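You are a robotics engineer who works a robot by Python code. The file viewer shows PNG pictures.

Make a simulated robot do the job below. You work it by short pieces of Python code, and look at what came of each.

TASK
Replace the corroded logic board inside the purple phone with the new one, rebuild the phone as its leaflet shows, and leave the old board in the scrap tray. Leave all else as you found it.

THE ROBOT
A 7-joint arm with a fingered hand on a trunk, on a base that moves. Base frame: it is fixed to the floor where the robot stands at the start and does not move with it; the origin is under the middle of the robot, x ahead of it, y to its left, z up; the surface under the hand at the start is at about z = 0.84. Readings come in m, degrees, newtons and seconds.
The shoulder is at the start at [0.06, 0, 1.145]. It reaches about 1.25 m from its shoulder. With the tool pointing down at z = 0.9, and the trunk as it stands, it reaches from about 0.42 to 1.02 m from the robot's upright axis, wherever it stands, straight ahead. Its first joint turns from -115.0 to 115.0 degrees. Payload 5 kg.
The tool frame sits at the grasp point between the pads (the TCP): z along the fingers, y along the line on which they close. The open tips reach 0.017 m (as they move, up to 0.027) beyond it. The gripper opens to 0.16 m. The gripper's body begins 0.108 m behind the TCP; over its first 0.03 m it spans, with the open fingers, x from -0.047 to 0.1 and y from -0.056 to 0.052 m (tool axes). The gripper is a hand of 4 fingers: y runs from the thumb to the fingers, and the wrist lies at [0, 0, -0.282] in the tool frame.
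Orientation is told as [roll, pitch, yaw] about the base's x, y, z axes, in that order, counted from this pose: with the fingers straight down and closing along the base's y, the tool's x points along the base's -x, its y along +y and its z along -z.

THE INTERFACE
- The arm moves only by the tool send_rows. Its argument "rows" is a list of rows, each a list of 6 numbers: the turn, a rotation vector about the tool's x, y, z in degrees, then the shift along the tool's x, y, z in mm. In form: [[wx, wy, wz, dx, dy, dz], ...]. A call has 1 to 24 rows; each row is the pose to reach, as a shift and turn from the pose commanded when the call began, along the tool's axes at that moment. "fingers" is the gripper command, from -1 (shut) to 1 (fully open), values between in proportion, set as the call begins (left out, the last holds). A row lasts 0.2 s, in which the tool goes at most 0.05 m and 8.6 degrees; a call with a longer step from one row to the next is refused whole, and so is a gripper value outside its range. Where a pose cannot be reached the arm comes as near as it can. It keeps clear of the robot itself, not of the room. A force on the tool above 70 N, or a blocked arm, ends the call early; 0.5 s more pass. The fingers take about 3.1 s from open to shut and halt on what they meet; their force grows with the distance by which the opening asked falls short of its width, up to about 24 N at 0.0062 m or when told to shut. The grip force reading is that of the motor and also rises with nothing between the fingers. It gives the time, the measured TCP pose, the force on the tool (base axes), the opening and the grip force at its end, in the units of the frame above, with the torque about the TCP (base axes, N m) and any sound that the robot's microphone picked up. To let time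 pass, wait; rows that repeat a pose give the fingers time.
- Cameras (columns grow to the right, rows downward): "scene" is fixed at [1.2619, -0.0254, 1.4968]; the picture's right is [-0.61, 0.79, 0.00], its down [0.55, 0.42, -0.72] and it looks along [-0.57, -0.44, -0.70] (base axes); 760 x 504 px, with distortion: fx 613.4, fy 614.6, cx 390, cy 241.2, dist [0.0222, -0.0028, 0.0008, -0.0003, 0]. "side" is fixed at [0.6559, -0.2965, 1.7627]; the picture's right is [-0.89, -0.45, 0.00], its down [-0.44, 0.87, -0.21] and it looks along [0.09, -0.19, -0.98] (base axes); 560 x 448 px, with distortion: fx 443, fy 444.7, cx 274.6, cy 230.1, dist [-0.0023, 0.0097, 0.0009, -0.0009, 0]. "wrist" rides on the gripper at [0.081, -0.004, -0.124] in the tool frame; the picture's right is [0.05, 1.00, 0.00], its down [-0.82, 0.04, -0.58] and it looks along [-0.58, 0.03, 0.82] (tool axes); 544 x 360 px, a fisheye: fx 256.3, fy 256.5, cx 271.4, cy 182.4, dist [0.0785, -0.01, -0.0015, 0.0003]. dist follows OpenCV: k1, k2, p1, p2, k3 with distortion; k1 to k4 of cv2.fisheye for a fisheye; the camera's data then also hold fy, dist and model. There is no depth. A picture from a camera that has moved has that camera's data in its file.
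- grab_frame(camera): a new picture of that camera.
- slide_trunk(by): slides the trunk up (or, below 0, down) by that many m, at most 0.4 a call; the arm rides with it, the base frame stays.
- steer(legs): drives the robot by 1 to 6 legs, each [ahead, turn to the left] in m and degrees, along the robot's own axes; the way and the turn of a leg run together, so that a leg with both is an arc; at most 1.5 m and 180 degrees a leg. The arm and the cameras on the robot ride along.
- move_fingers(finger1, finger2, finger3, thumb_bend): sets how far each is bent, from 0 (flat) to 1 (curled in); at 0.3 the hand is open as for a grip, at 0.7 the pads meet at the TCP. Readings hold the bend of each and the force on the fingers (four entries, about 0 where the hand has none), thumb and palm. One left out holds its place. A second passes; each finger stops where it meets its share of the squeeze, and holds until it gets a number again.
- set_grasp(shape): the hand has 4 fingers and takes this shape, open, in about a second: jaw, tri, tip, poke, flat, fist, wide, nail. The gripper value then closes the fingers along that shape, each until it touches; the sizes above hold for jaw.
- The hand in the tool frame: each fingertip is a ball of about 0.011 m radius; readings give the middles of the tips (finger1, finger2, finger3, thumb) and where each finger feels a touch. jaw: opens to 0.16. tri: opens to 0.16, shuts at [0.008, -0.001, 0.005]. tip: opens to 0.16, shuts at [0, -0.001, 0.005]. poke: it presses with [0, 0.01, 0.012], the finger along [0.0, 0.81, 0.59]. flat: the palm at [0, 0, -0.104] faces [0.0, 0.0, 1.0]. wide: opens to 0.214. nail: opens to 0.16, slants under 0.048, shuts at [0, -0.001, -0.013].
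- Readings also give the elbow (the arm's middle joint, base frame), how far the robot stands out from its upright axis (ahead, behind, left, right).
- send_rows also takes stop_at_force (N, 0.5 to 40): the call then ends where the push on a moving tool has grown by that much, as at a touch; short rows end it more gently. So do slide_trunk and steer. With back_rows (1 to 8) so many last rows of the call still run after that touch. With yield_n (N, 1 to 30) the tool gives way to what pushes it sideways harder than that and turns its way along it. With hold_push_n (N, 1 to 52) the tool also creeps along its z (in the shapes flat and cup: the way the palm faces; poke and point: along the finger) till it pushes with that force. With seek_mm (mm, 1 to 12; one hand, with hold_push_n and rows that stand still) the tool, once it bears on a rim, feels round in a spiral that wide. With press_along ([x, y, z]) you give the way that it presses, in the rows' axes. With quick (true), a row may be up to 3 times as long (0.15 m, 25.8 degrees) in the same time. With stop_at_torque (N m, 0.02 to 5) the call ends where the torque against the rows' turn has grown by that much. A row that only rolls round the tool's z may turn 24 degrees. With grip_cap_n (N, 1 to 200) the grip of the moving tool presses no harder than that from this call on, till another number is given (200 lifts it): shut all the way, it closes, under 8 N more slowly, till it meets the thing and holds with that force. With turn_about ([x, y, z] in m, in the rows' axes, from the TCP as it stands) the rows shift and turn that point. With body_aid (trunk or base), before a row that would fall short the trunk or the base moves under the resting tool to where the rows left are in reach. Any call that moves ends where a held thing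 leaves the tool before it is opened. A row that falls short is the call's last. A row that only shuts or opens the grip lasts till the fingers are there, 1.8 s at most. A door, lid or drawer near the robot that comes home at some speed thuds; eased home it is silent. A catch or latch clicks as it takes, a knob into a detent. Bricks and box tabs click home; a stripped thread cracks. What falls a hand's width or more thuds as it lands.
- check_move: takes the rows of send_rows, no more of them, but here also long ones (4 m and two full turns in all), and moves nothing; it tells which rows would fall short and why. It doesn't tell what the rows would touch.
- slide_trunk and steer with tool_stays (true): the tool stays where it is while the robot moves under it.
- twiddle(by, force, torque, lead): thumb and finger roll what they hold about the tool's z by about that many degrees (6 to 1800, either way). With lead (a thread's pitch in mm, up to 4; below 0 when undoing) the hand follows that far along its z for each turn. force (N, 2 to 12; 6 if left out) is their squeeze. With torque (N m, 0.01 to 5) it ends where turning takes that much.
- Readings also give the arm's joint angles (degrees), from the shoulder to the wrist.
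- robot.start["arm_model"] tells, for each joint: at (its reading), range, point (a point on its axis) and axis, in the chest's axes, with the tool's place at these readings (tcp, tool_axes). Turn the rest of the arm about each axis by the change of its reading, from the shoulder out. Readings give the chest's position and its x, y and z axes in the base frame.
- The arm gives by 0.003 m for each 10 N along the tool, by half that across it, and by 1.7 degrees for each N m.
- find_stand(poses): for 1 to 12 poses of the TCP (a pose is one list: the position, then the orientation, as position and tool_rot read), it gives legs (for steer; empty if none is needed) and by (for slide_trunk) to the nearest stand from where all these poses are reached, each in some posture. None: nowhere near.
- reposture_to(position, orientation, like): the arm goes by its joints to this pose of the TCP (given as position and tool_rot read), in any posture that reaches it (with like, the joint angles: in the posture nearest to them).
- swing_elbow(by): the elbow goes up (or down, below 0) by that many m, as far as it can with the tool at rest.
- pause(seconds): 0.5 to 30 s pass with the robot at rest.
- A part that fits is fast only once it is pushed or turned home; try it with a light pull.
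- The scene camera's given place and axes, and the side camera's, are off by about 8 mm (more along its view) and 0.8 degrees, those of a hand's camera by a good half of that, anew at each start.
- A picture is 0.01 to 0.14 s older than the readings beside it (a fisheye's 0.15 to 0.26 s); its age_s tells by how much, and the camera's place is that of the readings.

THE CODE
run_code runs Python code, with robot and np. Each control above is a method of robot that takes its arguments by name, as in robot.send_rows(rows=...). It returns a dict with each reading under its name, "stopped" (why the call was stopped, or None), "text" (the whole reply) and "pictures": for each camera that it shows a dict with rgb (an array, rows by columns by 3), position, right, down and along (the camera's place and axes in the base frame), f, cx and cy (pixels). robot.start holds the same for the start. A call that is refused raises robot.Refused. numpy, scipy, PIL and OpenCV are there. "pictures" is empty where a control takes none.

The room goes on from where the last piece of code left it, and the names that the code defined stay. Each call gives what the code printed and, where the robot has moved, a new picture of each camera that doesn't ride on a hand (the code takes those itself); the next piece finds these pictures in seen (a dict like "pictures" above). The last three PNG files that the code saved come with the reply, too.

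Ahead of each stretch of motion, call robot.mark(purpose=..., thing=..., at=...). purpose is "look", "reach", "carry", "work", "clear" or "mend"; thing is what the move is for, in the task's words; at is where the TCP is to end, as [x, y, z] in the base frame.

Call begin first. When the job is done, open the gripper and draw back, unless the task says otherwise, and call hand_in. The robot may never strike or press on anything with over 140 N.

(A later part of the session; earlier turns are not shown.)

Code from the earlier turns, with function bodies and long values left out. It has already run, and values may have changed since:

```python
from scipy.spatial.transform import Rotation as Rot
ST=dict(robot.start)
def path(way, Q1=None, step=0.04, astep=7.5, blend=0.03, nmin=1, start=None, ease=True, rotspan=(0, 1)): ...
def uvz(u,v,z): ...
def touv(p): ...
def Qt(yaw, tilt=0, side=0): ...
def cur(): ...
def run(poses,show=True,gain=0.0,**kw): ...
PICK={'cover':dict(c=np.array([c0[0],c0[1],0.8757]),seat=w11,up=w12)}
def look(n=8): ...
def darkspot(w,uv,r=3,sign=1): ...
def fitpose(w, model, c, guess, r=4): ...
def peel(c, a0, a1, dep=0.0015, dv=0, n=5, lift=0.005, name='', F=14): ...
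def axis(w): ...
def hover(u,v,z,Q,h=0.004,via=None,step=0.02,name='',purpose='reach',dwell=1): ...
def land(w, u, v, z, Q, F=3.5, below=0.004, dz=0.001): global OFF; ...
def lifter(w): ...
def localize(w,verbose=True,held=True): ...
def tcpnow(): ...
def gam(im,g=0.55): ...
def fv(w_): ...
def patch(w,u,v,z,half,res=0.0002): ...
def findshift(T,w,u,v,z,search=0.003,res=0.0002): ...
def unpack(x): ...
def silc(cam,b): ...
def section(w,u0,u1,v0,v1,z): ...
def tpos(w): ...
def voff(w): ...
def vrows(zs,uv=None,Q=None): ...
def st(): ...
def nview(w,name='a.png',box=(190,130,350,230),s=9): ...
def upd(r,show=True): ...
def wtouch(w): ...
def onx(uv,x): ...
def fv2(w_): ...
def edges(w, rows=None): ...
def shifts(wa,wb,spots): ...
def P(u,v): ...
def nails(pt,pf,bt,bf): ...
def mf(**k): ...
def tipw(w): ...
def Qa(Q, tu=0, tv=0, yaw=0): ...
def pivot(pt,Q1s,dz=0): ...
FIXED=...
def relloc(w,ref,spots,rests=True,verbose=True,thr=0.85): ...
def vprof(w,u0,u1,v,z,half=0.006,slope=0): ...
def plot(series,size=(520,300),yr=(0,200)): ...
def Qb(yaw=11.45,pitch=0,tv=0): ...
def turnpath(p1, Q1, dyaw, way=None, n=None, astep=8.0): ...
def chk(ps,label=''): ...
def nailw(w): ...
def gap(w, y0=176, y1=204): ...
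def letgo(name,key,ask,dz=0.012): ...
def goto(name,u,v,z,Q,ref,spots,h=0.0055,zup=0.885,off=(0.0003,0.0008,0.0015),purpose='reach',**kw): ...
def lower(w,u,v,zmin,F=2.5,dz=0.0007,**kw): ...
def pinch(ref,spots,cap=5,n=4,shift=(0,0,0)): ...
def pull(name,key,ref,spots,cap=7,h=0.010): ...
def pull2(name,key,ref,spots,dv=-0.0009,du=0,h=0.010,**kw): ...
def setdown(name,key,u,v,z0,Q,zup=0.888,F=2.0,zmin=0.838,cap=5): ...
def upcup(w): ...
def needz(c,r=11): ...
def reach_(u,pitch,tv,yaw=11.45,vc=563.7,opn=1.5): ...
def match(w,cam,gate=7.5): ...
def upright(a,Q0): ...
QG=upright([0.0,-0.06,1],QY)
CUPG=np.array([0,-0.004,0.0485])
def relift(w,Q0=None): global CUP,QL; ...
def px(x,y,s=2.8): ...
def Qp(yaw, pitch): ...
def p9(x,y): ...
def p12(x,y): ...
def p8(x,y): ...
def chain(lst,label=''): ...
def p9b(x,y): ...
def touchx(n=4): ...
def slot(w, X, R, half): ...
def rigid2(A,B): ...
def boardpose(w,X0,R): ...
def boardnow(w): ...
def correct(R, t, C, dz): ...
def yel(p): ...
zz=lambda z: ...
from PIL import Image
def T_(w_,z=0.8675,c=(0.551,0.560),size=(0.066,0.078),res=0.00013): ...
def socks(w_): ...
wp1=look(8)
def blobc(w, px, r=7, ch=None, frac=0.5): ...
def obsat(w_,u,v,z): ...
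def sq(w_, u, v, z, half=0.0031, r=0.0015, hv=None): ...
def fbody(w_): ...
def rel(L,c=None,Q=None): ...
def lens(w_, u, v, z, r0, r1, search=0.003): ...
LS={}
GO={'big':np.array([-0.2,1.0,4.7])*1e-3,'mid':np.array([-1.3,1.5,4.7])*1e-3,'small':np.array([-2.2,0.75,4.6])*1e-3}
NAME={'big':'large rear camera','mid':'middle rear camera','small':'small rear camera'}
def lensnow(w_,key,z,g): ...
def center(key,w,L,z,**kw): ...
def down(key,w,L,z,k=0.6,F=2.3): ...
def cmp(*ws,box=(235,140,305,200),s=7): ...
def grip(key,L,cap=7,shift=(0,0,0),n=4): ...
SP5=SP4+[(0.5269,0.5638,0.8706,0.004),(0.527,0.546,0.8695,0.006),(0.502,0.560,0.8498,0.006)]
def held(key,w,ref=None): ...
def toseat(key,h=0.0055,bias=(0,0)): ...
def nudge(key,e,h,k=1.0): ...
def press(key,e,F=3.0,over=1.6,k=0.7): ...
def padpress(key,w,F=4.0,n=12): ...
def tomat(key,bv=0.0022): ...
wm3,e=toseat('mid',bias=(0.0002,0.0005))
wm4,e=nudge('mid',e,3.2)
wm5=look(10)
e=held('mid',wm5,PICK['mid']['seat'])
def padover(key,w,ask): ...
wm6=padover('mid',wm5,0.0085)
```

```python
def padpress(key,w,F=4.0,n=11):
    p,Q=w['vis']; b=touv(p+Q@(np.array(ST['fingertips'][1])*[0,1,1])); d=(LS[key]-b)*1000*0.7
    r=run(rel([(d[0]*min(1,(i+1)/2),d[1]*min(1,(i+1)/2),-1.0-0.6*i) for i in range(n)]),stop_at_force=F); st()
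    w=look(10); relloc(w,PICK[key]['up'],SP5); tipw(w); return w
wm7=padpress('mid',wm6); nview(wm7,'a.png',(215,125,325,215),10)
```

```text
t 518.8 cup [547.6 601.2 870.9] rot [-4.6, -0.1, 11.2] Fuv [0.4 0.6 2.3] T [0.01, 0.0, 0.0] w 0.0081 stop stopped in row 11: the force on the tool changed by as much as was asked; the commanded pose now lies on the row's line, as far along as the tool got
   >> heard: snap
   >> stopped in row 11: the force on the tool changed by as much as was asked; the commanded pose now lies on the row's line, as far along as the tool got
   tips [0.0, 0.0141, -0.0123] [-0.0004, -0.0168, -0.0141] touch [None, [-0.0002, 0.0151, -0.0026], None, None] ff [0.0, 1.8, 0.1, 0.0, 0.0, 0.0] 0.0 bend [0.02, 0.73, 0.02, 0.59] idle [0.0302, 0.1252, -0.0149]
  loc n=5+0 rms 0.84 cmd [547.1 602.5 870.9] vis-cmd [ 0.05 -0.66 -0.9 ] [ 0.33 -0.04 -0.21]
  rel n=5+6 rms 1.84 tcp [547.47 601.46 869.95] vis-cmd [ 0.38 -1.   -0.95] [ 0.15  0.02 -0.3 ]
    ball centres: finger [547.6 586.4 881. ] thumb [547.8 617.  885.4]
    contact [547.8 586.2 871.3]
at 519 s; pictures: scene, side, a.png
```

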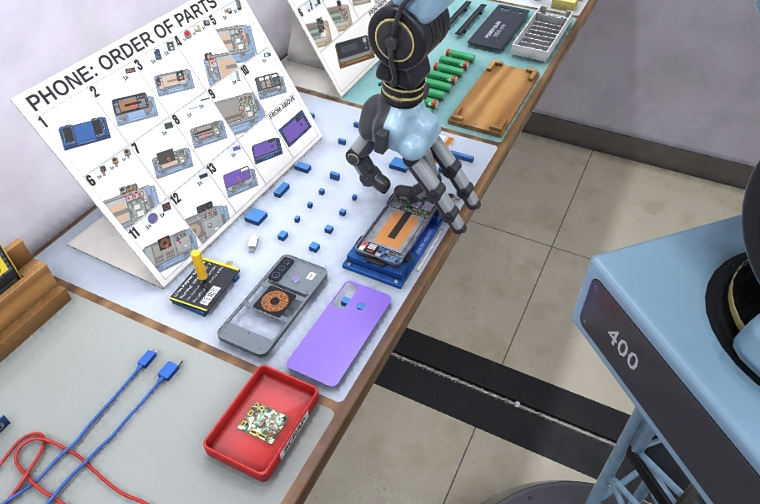

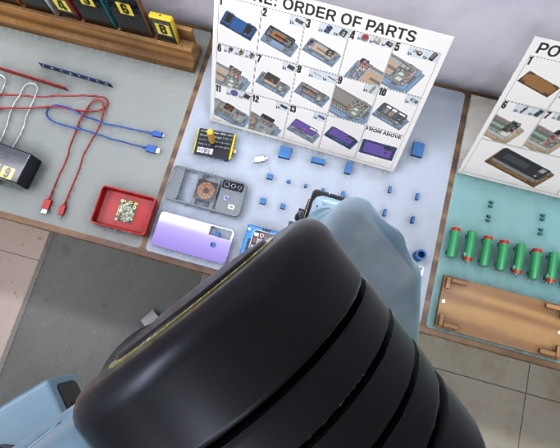

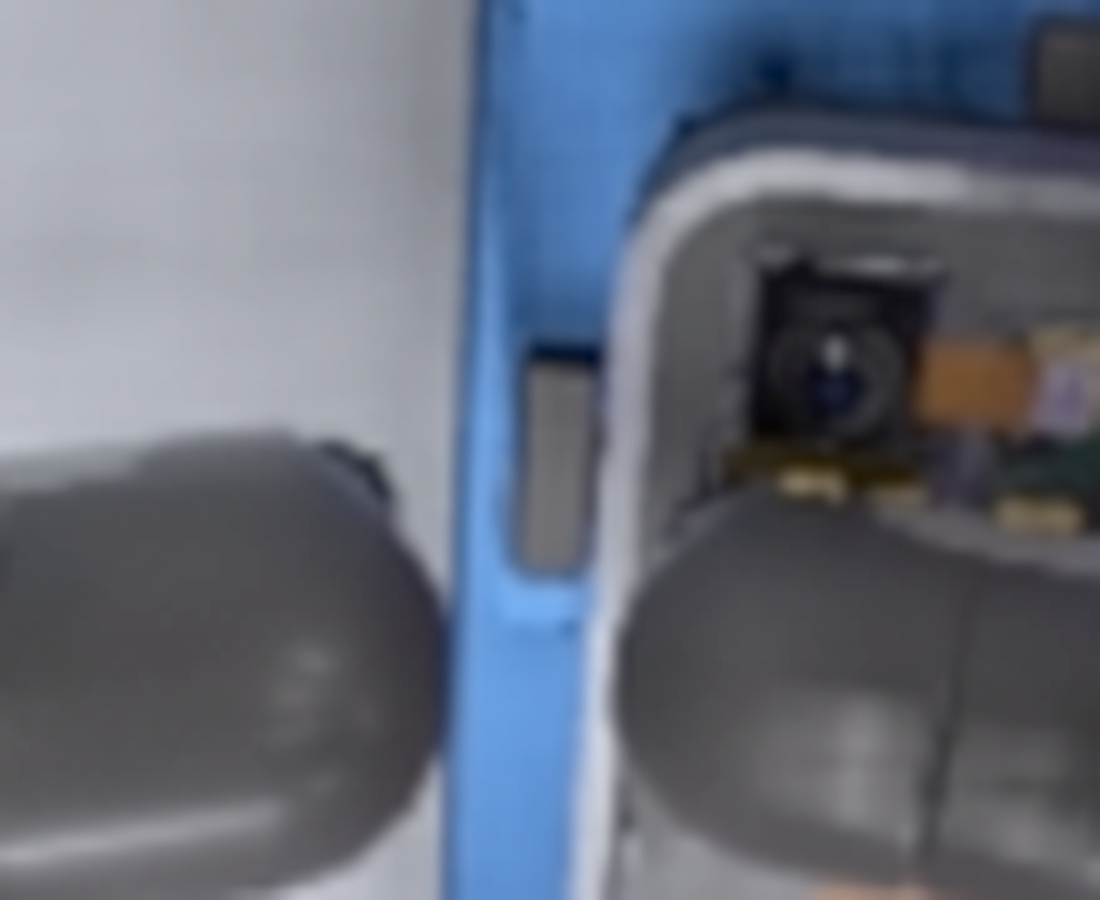

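```python
wg0,L=tomat('big',bv=0.0012); nview(wg0,'a.png',(215,125,325,215),10)
```

```text
t 521.4 cup [483.9 522.7 847.7] rot [-2.9, -0.1, 11.2] Fuv [-0.5 -0.8  0.6] T [-0.01, -0.03, -0.01] w 0.0114 stop None
   meas-cmd [ 1.4 -2.1 -0.8]
   tips [0.0006, 0.0174, -0.0118] [-0.0007, -0.0185, -0.0144] touch None ff [0.0, 0.1, 0.0, 0.0, 0.1, 0.0] 0.1 bend [0.02, 0.72, 0.02, 0.59] idle [0.0302, 0.1252, -0.0149]
  loc n=4+0 rms 0.50 cmd [482.4 524.8 848.5] vis-cmd [ 0.6  -0.44 -0.14] [ 0.3  -0.07 -0.25]
   lens [481.94 523.89   0.94] z 847.14
   lens-tcp [-1.1  -0.46 -1.22]
    nails: thumb [483.  533.6 850.1] finger [483.1 515.2 850.3]
at 521 s; pictures: scene, side, a.png
```

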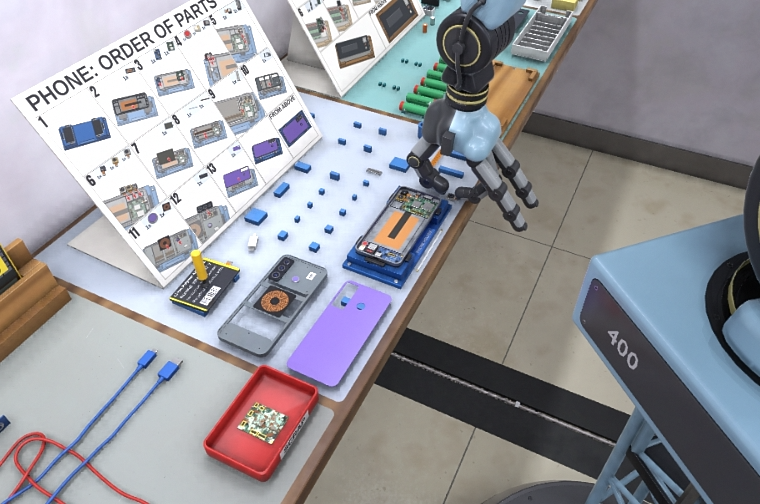

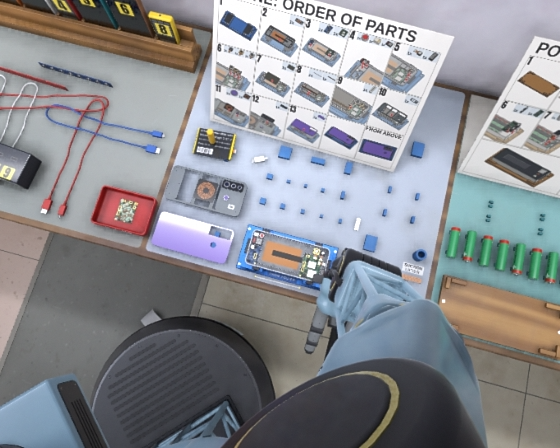

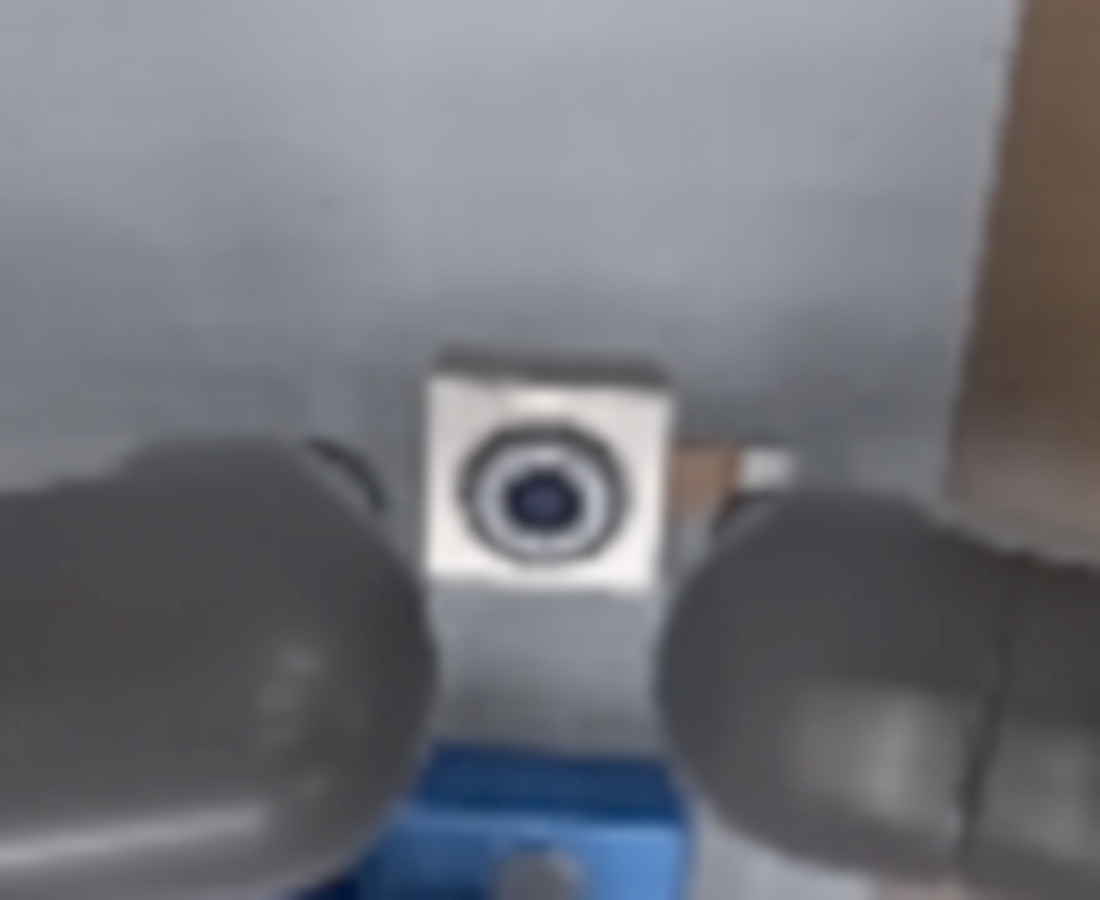

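```python
GO['big'][2]=0.0048
wg1,L=down('big',wg0,L,0.8423,k=0.6); cmp(PICK['big']['seat'],PICK['big']['rest'],wg1)
```

```text
t 523.3 cup [484.  521.5 842.4] rot [-2.8, -0.1, 11.2] Fuv [-0.2  0.4  0.4] T [-0.02, -0.03, 0.0] w 0.0114 stop None
   meas-cmd [ 2.  -2.8 -0. ]
   tips [0.0006, 0.0174, -0.0118] [-0.0007, -0.0185, -0.0144] touch None ff [0.0, 0.0, 0.0, 0.1, 0.0, 0.0] 0.1 bend [0.02, 0.72, 0.02, 0.59] idle [0.0302, 0.1252, -0.0149]
  loc n=4+0 rms 0.41 cmd [482.  524.3 842.4] vis-cmd [ 0.17 -0.79 -0.63] [ 0.38 -0.02 -0.12]
   lens [482.04 523.89   0.92] z 847.14
   lens-tcp [-0.15  0.41  5.33] want [-0.4  0.4  4.8]
    nails: thumb [482.2 532.7 843.5] finger [482.2 514.4 843.8]
at 523 s; pictures: scene, side, a.png
```

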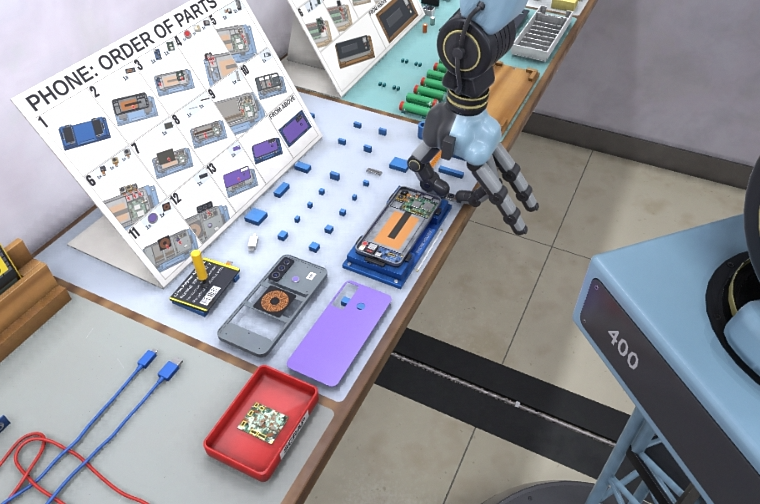

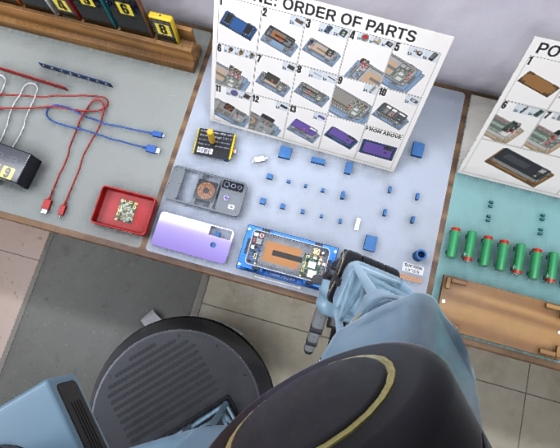

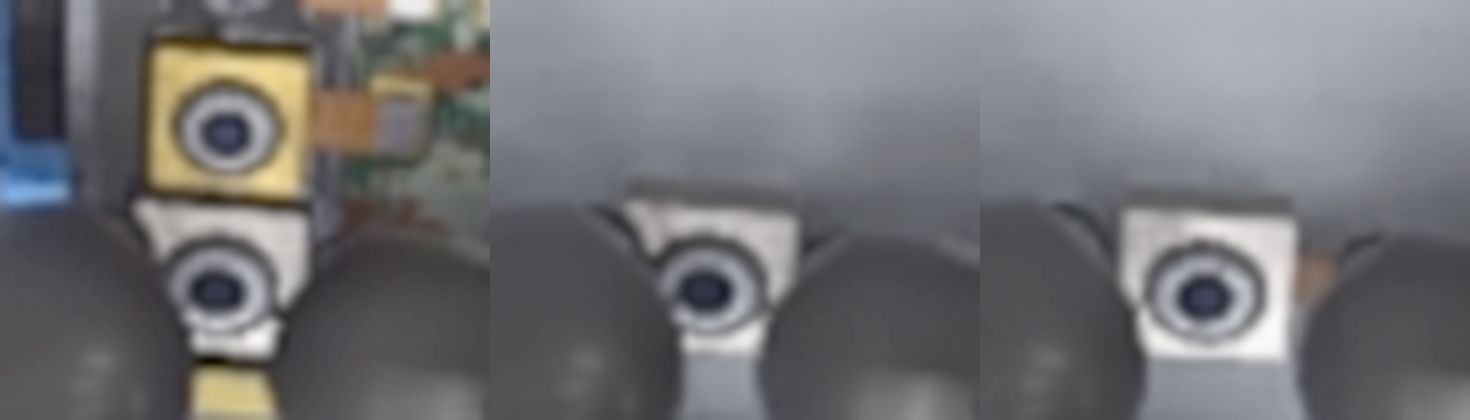

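```python
wg2,L=grip('big',L,shift=(0,0,0)); ff=ST['finger forces']
if ff[1]>4 and ff[4]>4 and ST['width']>0.003:
    wg3,e=toseat('big',h=0.0048,bias=(-0.0004,0.0006)); cmp(PICK['big']['up'],wg2,wg3)
else: cmp(PICK['big']['rest'],wg1,wg2)
```

```text
t 525.0 cup [484.  521.7 842.4] rot [-2.8, -0.1, 11.2] Fuv [ 0.6 -0.5  0.3] T [-0.02, 0.0, -0.02] w 0.0061 stop None
   >> mean force: [-0.01, 0.2, 0.35]
   meas-cmd [ 2.  -2.6 -0. ]
   tips [0.0007, 0.0149, -0.0121] [-0.0005, -0.0167, -0.0141] touch [None, [0.0007, 0.0071, -0.002], None, [0.0008, -0.0073, -0.0018]] ff [0.0, 6.6, 0.0, 0.1, 6.4, 0.0] 7.1 bend [0.22, 0.73, 0.22, 0.6] idle [0.0304, 0.1001, 0.0018]
  loc n=5+0 rms 0.95 cmd [482.  524.3 842.4] vis-cmd [ 1.09 -1.19 -0.36] [ 0.35  0.13 -0.11]
   lens [482.24 522.59   0.91] z 847.14
   lens-tcp [-0.87 -0.49  5.06]
t 527.9 cup [563.8 584.9 871.6] rot [-2.8, -0.1, 11.2] Fuv [-0.5 -0.2 -0.2] T [0.02, 0.0, 0.0] w 0.0061 stop None
   meas-cmd [ 0.8 -1.5 -0.7]
   tips [0.0007, 0.0149, -0.0121] [-0.0005, -0.0167, -0.0141] touch [None, [0.0008, 0.0066, -0.0027], None, [0.0014, -0.0071, -0.002]] ff [0.0, 6.6, 0.0, 0.1, 6.3, 0.0] 6.7 bend [0.27, 0.73, 0.27, 0.6] idle [0.0305, 0.0953, 0.0041]
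  loc n=6+0 rms 0.66 cmd [563.  586.3 872.3] vis-cmd [ 1.14 -0.28 -0.67] [ 0.33  0.   -0.14]
  rel n=6+9 rms 0.96 tcp [564.21 586.07 871.55] vis-cmd [ 1.19 -0.28 -0.75] [ 0.23  0.08 -0.16]
   lens [563.34 585.57   0.8 ] z 876.61
   lens-tcp [-0.87 -0.49  5.06] off seat [0.79 0.32 4.05]
at 528 s; pictures: scene, side, a.png
```

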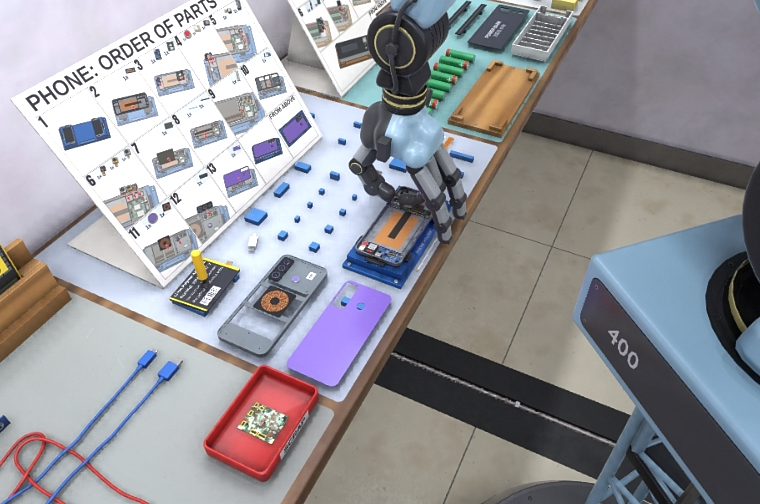

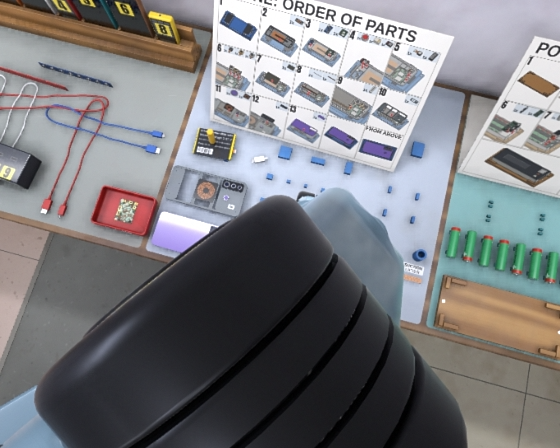

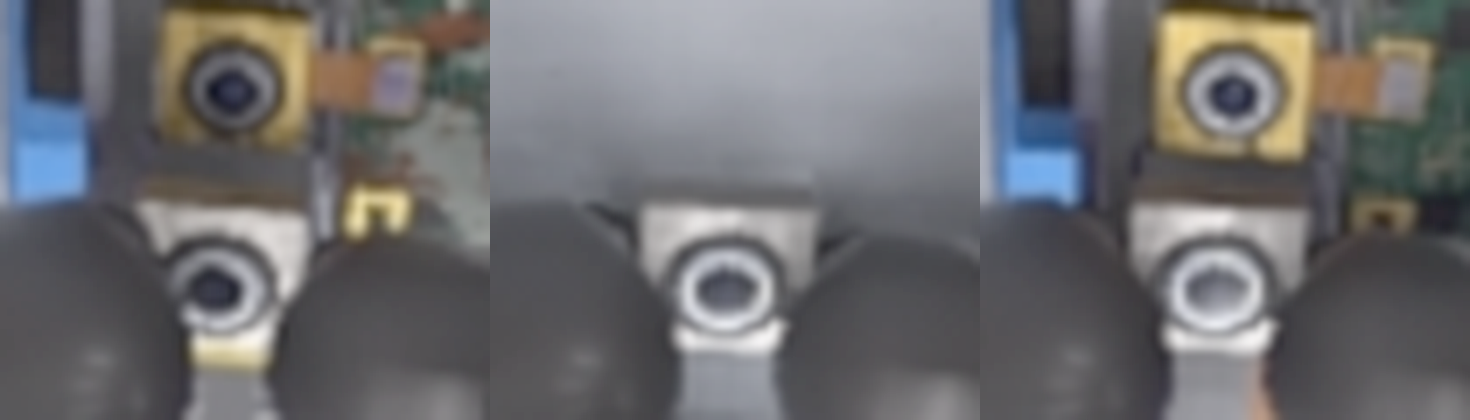

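```python
wg4,e=nudge('big',e,2.6,k=1.25); cmp(PICK['big']['seat'],wg3,wg4)
for w_ in (PICK['big']['seat'],wg4): lensnow(w_,'mid',LS['mid'][2],LS['mid'])
lensnow(PICK['big']['seat'],'big',LS['big'][2],LS['big'])
```

```text
t 528.7 cup [562.9 583.7 869.9] rot [-2.8, -0.1, 11.2] Fuv [-0.8  0.1  0. ] T [0.0, -0.02, 0.0] w 0.0061 stop None
   meas-cmd [ 0.9 -2.3 -0.9]
   tips [0.0007, 0.0149, -0.0121] [-0.0005, -0.0167, -0.0141] touch [None, [0.0015, 0.0073, -0.0013], None, [0.0011, -0.007, -0.0019]] ff [0.0, 6.5, 0.0, 0.1, 6.2, 0.0] 6.9 bend [0.27, 0.73, 0.27, 0.6] idle [0.0305, 0.0953, 0.0041]
  loc n=6+0 rms 0.62 cmd [562.  585.9 870.8] vis-cmd [ 0.59 -0.55 -0.75] [ 0.31  0.03 -0.12]
  rel n=6+9 rms 0.85 tcp [562.64 585.39 869.92] vis-cmd [ 0.6  -0.55 -0.93] [ 0.25  0.01 -0.11]
   lens [561.67 584.9    0.8 ] z 874.98
   lens-tcp [-0.97 -0.49  5.06] off seat [-0.88 -0.35  2.42]
   lens [547.32 585.34   0.97] z 872.72
   lens [547.32 585.34   0.97] z 872.72
   lens [562.36 585.35   0.87] z 872.56
at 529 s; pictures: scene, side, a.png
```

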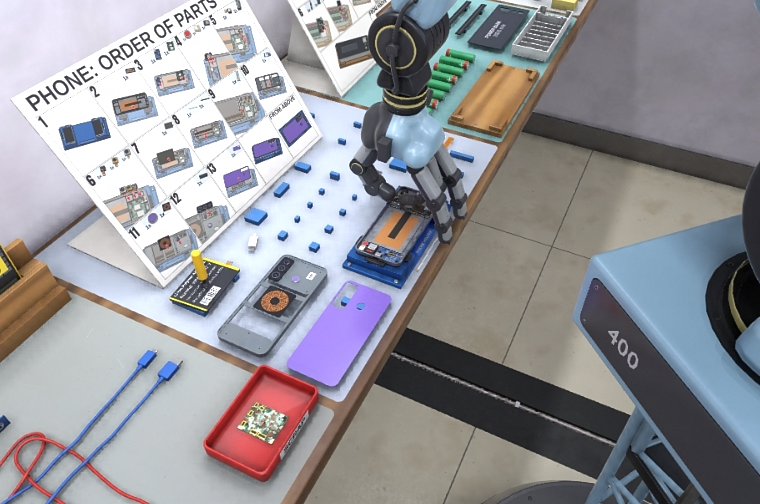

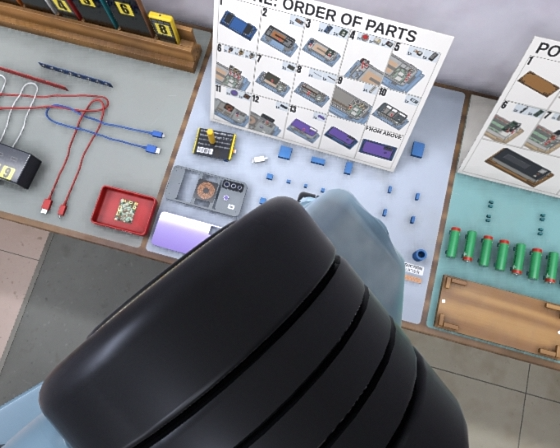

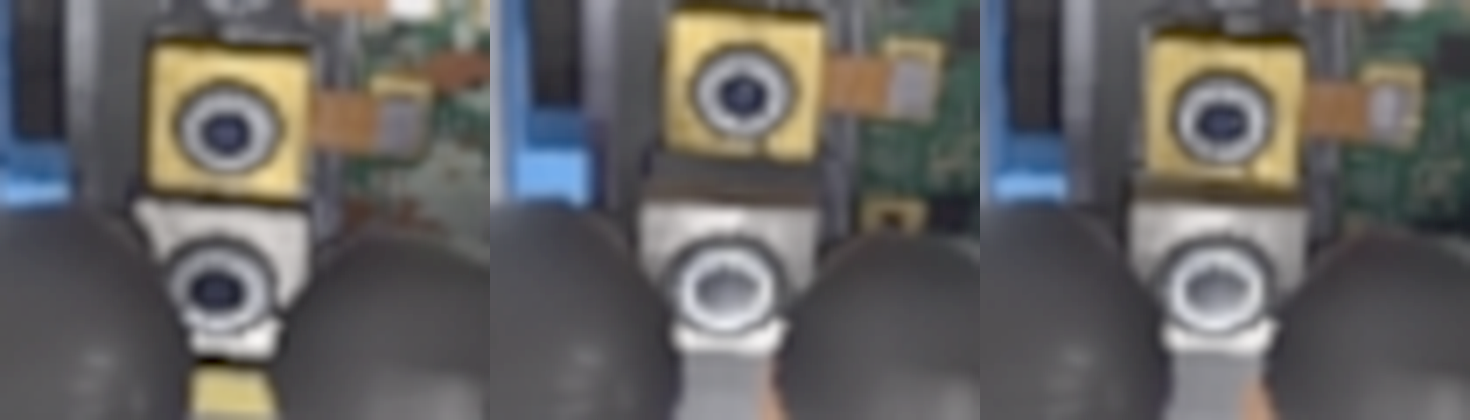

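```python
e=np.array([-0.00065,-0.00045,0.0024]); wg5,e=press('big',e,F=2.8,over=1.0,k=0.8); cmp(PICK['big']['seat'],wg4,wg5)
```

```text
t 530.4 cup [564.2 584.8 868.3] rot [-2.8, -0.1, 11.2] Fuv [0.7 0.2 1.2] T [-0.02, 0.03, 0.01] w 0.0066 stop stopped in row 6: the force on the tool changed by as much as was asked; the commanded pose now lies on the row's line, as far along as the tool got
   >> stopped in row 6: the force on the tool changed by as much as was asked; the commanded pose now lies on the row's line, as far along as the tool got
   tips [0.0007, 0.0149, -0.0121] [-0.0005, -0.0167, -0.0141] touch [None, [0.0008, 0.0077, -0.0024], None, [0.0009, -0.007, -0.0022]] ff [0.0, 7.4, 0.0, 0.0, 6.5, 0.0] 7.1 bend [0.27, 0.73, 0.27, 0.6] idle [0.0305, 0.0953, 0.0041]
  loc n=6+0 rms 0.50 cmd [562.6 586.3 868.3] vis-cmd [ 0.96 -0.39  0.19] [ 0.37  0.13 -0.12]
    ball centres: finger [562.9 570.5 879.9] thumb [564.  602.  883.3]
    contact [562.7 578.1 870.5]
    contact [562.6 592.8 871. ]
  rel n=6+9 rms 0.60 tcp [563.48 585.84 868.17] vis-cmd [ 0.92 -0.47 -0.13] [ 0.24  0.06 -0.11]
   lens [562.81 585.34   0.73] z 873.24
   lens-tcp [-0.67 -0.49  5.06] off seat [0.26 0.09 0.68]
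at 530 s; pictures: scene, side, a.png
```

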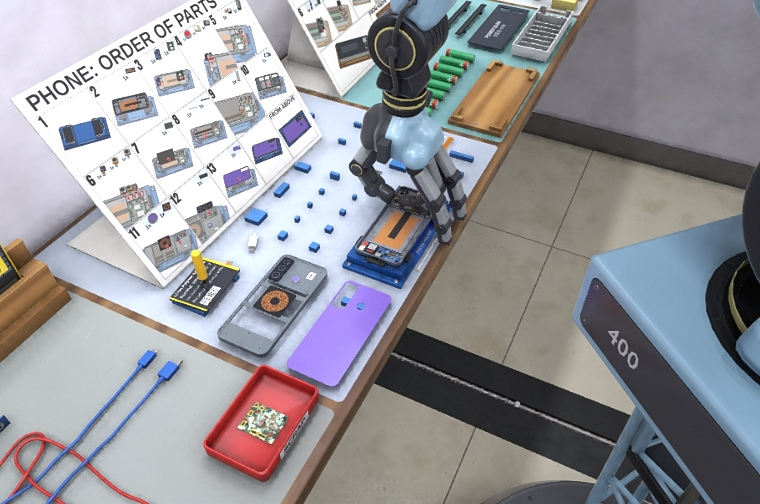

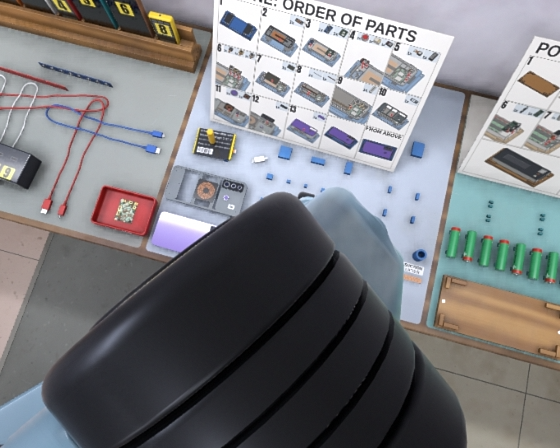

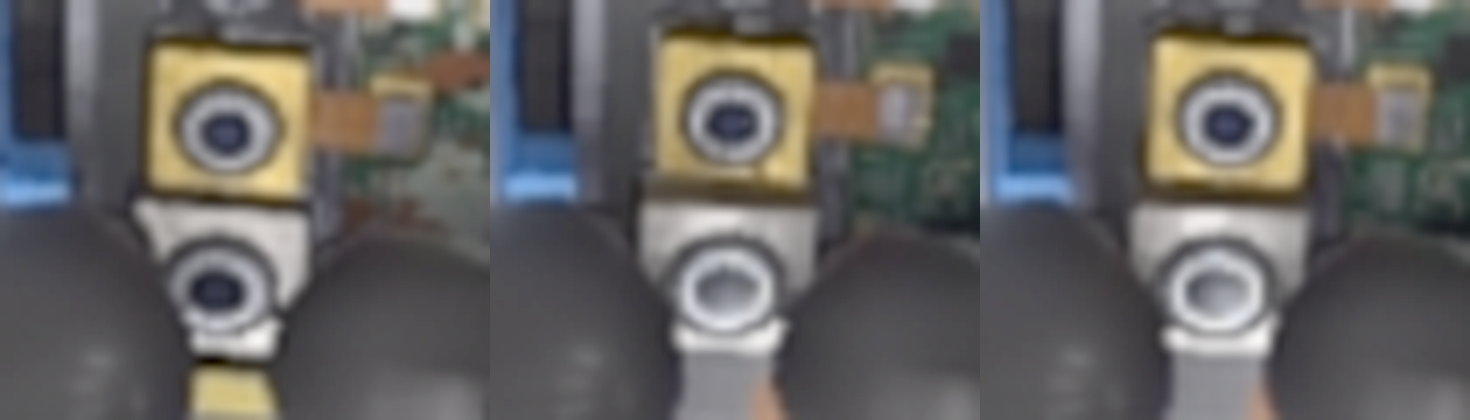

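```python
wg6=padover('big',wg5,0.0098); nview(wg6,'b.png',(215,125,325,215),7)
b=touv(wg6['vis'][0]+wg6['vis'][1]@np.array(ST['fingertips'][1]))
if np.abs(b[:2]-LS['big'][:2]).max()<0.003 and not ST['stopped']:
    wg7=padpress('big',wg6); nview(wg7,'a.png',(215,125,325,215),7)
```

```text
t 532.8 cup [562.3 599.6 874.5] rot [-2.8, -0.1, 11.2] Fuv [0.7 0.2 0.1] T [0.02, -0.02, 0.05] w 0.0094 stop None
   meas-cmd [ 0.6 -2.7 -0.1]
   tips [0.0001, 0.0148, -0.012] [0.0001, -0.0175, -0.0139] touch None ff [0.1, 0.0, 0.0, 0.0, 0.0, 0.0] 0.0 bend [0.01, 0.72, 0.02, 0.59] idle [0.0302, 0.125, -0.0153]
  loc n=7+0 rms 1.04 cmd [561.6 602.3 874.6] vis-cmd [ 0.28 -0.85 -0.03] [ 0.3  -0.03 -0.06]
  rel n=7+8 rms 2.62 tcp [562.06 601.25 874.42] vis-cmd [ 0.43 -1.06 -0.14] [ 0.12  0.06 -0.13]
    ball centres: finger [562.  585.9 885.7] thumb [561.9 618.  889.2]
t 535.3 cup [563.2 599.5 870.4] rot [-2.8, -0.1, 11.2] Fuv [-0.6  0.6  3.1] T [0.06, 0.01, 0.03] w 0.0099 stop None
   >> heard: snap
   meas-cmd [ 1.3 -2.4  1.9]
   tips [0.0001, 0.0148, -0.012] [0.0001, -0.0175, -0.0139] touch [None, [-0.0003, 0.015, -0.0023], None, None] ff [0.0, 3.3, 0.1, 0.1, 0.0, 0.0] 0.1 bend [0.01, 0.73, 0.02, 0.59] idle [0.0302, 0.125, -0.0153]
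  loc n=6+0 rms 1.30 cmd [562.  601.9 867.6] vis-cmd [ 0.02 -0.76  1.93] [ 0.37 -0.02 -0.03]
  rel n=6+8 rms 1.73 tcp [562.04 601.05 869.7 ] vis-cmd [ 0.09 -0.83  2.14] [ 0.36  0.08 -0.09]
    ball centres: finger [562.  585.7 881. ] thumb [561.9 617.9 884.4]
    contact [562.4 586.  871.3]
at 535 s; pictures: scene, side, b.png, a.png
```

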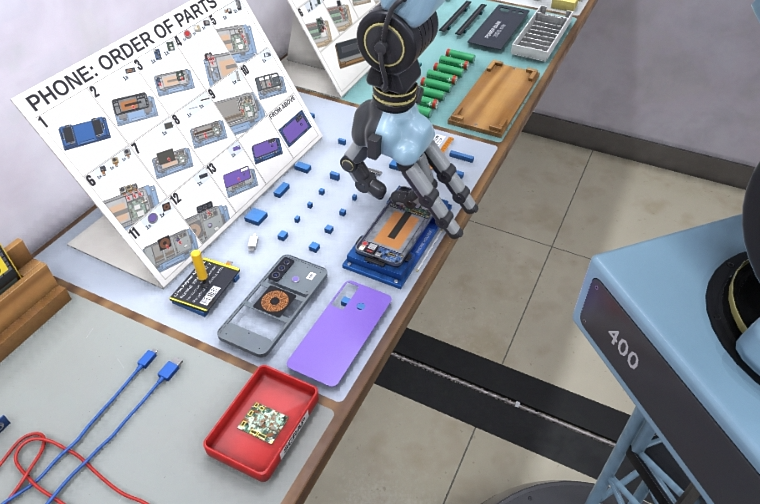

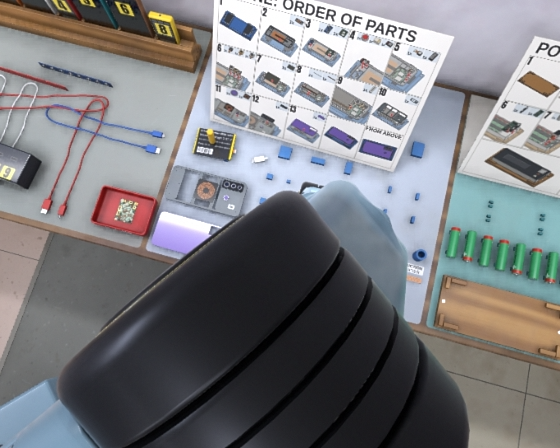

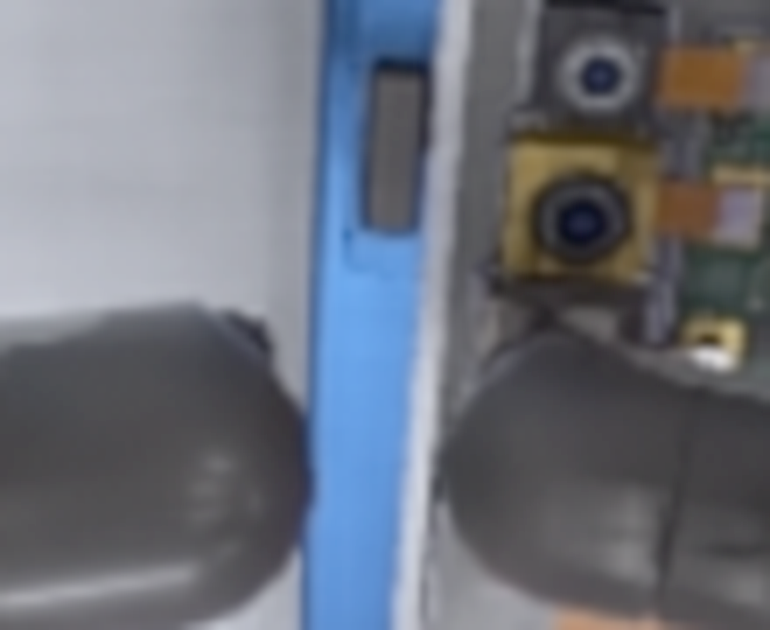

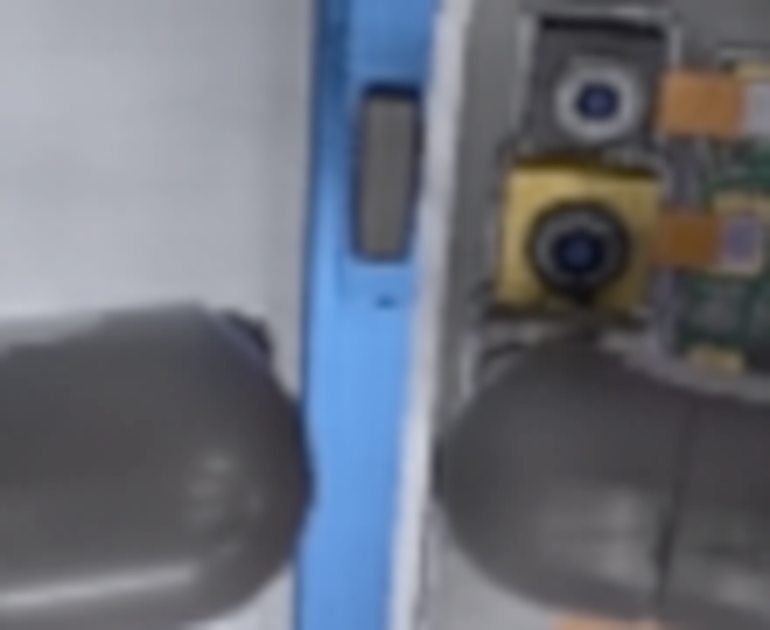

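```python
print(CUPG, Rot.from_matrix(QG@Qt(0).T).as_euler('xyz',degrees=True))
def tolifter(cup,Qg,via,name='suction lifter',shape=True,zup=0.942):
    g=uvz(*cup)-Qg@CUPG; gu=touv(g); robot.mark(purpose='reach',thing=name,at=list(g))
    ps=path(via+[uvz(gu[0],gu[1],max(zup,gu[2]+0.036))],Qg,step=0.035,astep=7,blend=0.025,rotspan=(0.08,0.95)); chk(ps[:24]); run(ps,fingers=fv(0.03))
    if shape: upd(robot.set_grasp(shape='tip'))
    return g
CUPB=np.array([0.8207,0.7613,0.8558]); c=tcpnow()
g=tolifter(CUPB,QG,[uvz(c[0],c[1],0.895),uvz(0.66,0.66,0.935)])
wr0=look(8); Image.fromarray(wr0['rgb']).resize((1088,720),Image.LANCZOS).save('a.png'); print(ST['joint angles'])
```

```text
[ 0.     -0.004   0.0485] [  3.4336   0.     101.45  ]
 every row is in reach
t 540.6 cup [818.6 760.8 940.9] rot [3.3, -0.3, 101.2] Fuv [ 0.3 -0.5 -0.5] T [0.01, 0.02, -0.06] w 0.0278 stop None
   meas-cmd [-1.1 -0.5 -1.1]
t 541.5 cup [818.6 761.  940.9] rot [3.3, -0.3, 101.2] Fuv [-0.6 -0.4  0.4] T [-0.06, 0.03, -0.01] w 0.159 stop None
  loc n=6+0 rms 2.60 cmd [819.6 761.3 942. ] vis-cmd [1.3  2.54 1.57] [ 0.24 -0.16 -0.36]
[77.7, 51.8, 40.3, 105.9, 126.5, -43.9, -49.8]
at 541 s; pictures: scene, side, a.png
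```

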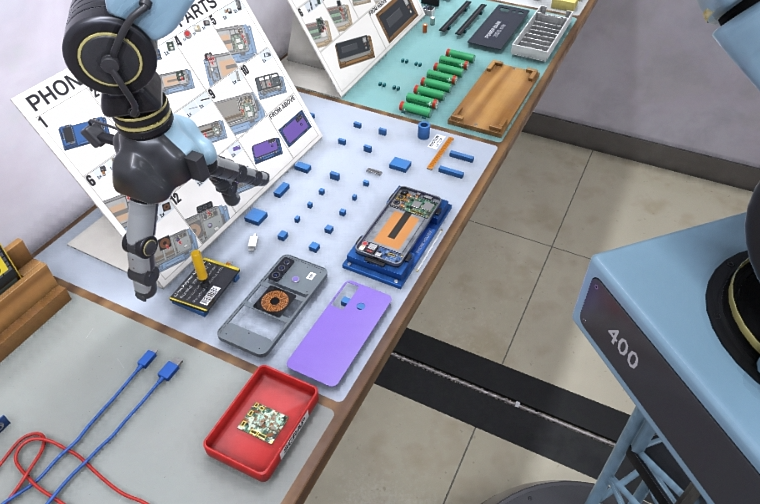

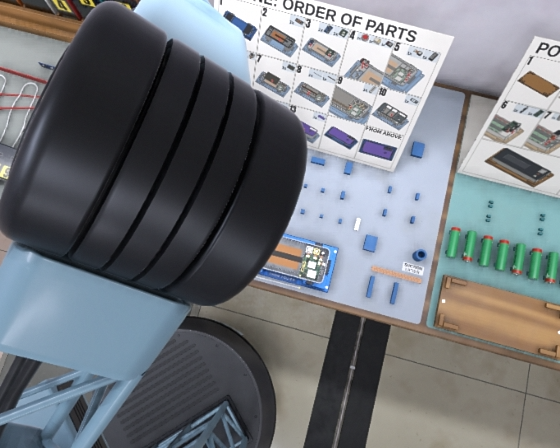

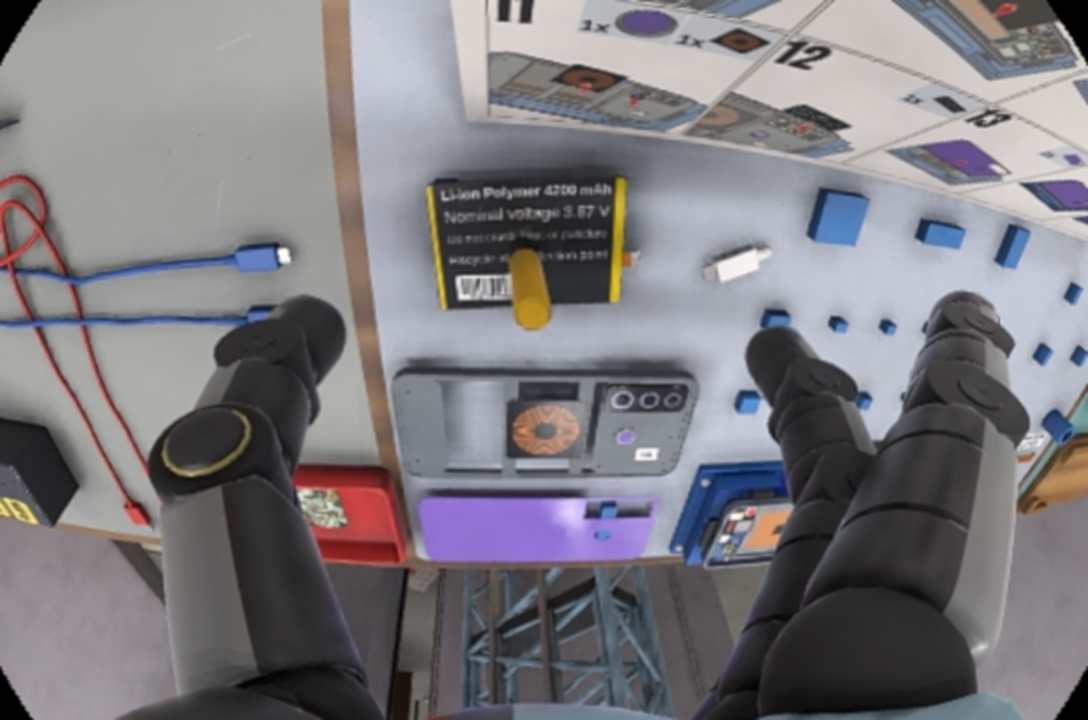

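```python
gu=touv(g)-np.array([0.0008,0.0018,0.0010]); print(gu*1000)
ps=path([uvz(gu[0],gu[1],0.925),uvz(*gu)],QG,step=0.005,blend=0.005); run(ps+ps[-1:],fingers=fv(0.022)); st()
wr1=look(10); relloc(wr1,wp1,FIXED); L_=lifter(wr1); print(L_.round(2)); cmp(wp1,wr1,box=(225,125,315,215),s=8)
```

```text
[818.812  759.5    903.4525]
t 544.8 cup [819.5 758.7 903.5] rot [3.3, -0.3, 101.2] Fuv [-0.7  0.1  0.5] T [-0.01, 0.01, -0.01] w 0.0208 stop None
   meas-cmd [ 0.7 -0.8  0. ]
   tips [-0.0002, 0.0147, 0.0044] [0.0002, -0.0215, 0.0035] touch None ff [0.0, 0.0, 0.1, 0.0, 0.0, 0.1] 0.1 bend [0.02, 0.68, 0.05, 0.65] idle [0.0294, 0.1238, -0.0138]
  loc n=5+0 rms 3.10 cmd [818.8 759.5 903.5] vis-cmd [1.01 1.24 1.73] [ 0.25 -0.15 -0.34]
  rel n=3+2 rms 1.44 tcp [819.5  760.66 905.21] vis-cmd [0.69 1.16 1.76] [ 0.25 -0.23 -0.39]
[262.11 140.85 266.75 194.81]
at 545 s; pictures: scene, side, a.png
```

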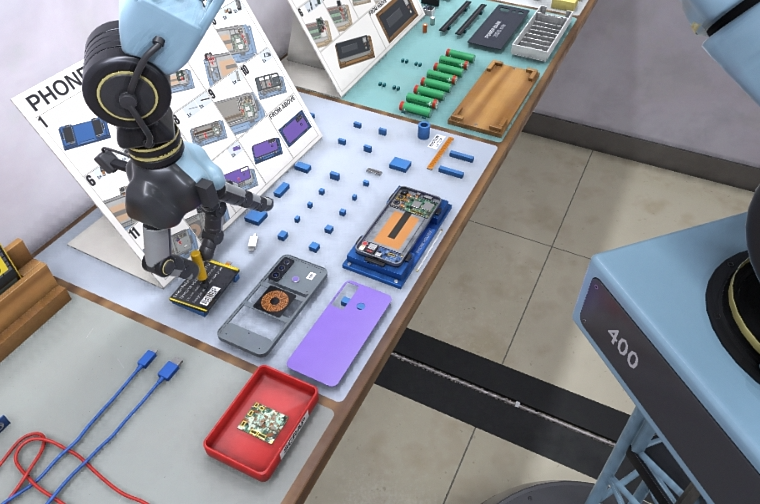

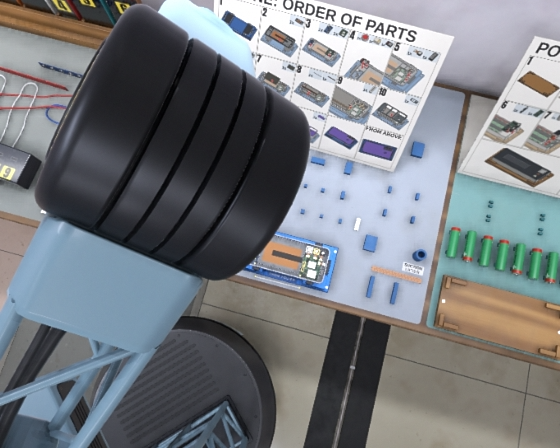

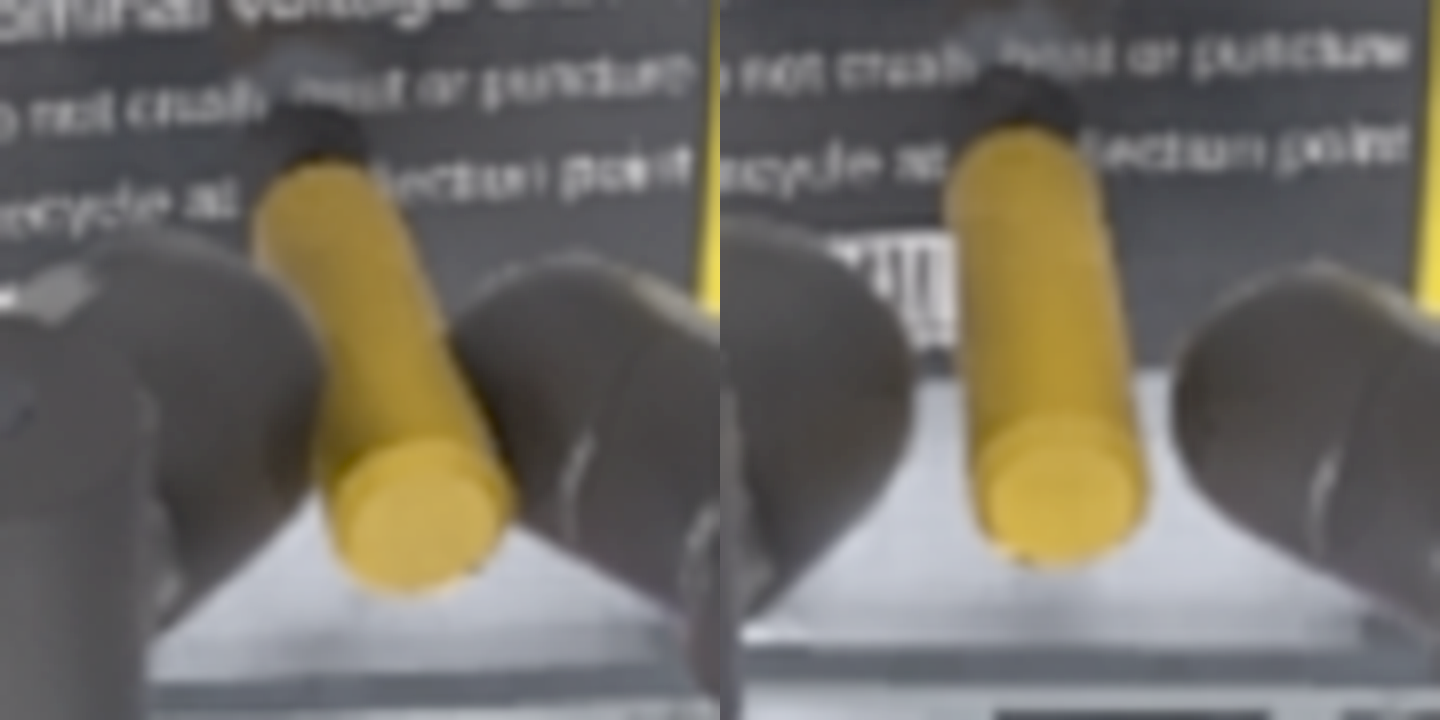

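```python
r=run(rel([(0,1.0,-0.6),(0,1.7,-1.0),(0,1.7,-1.0)]),fingers=fv(0.019))
wr2=look(10); L_=lifter(wr2); print(L_.round(2)); cmp(wp1,wr2,box=(225,125,315,215),s=8)
```

```text
t 545.6 cup [818.1 760.3 902.2] rot [3.3, -0.3, 101.2] Fuv [ 0.1 -0.7 -0.2] T [0.02, -0.04, -0.05] w 0.018 stop None
   meas-cmd [-0.7 -0.9 -0.3]
  loc n=8+0 rms 4.30 cmd [818.8 761.2 902.5] vis-cmd [0.52 2.6  1.76] [ 0.28 -0.16 -0.51]
[261.86 144.67 266.55 199.56]
at 546 s; pictures: scene, side, a.png
```

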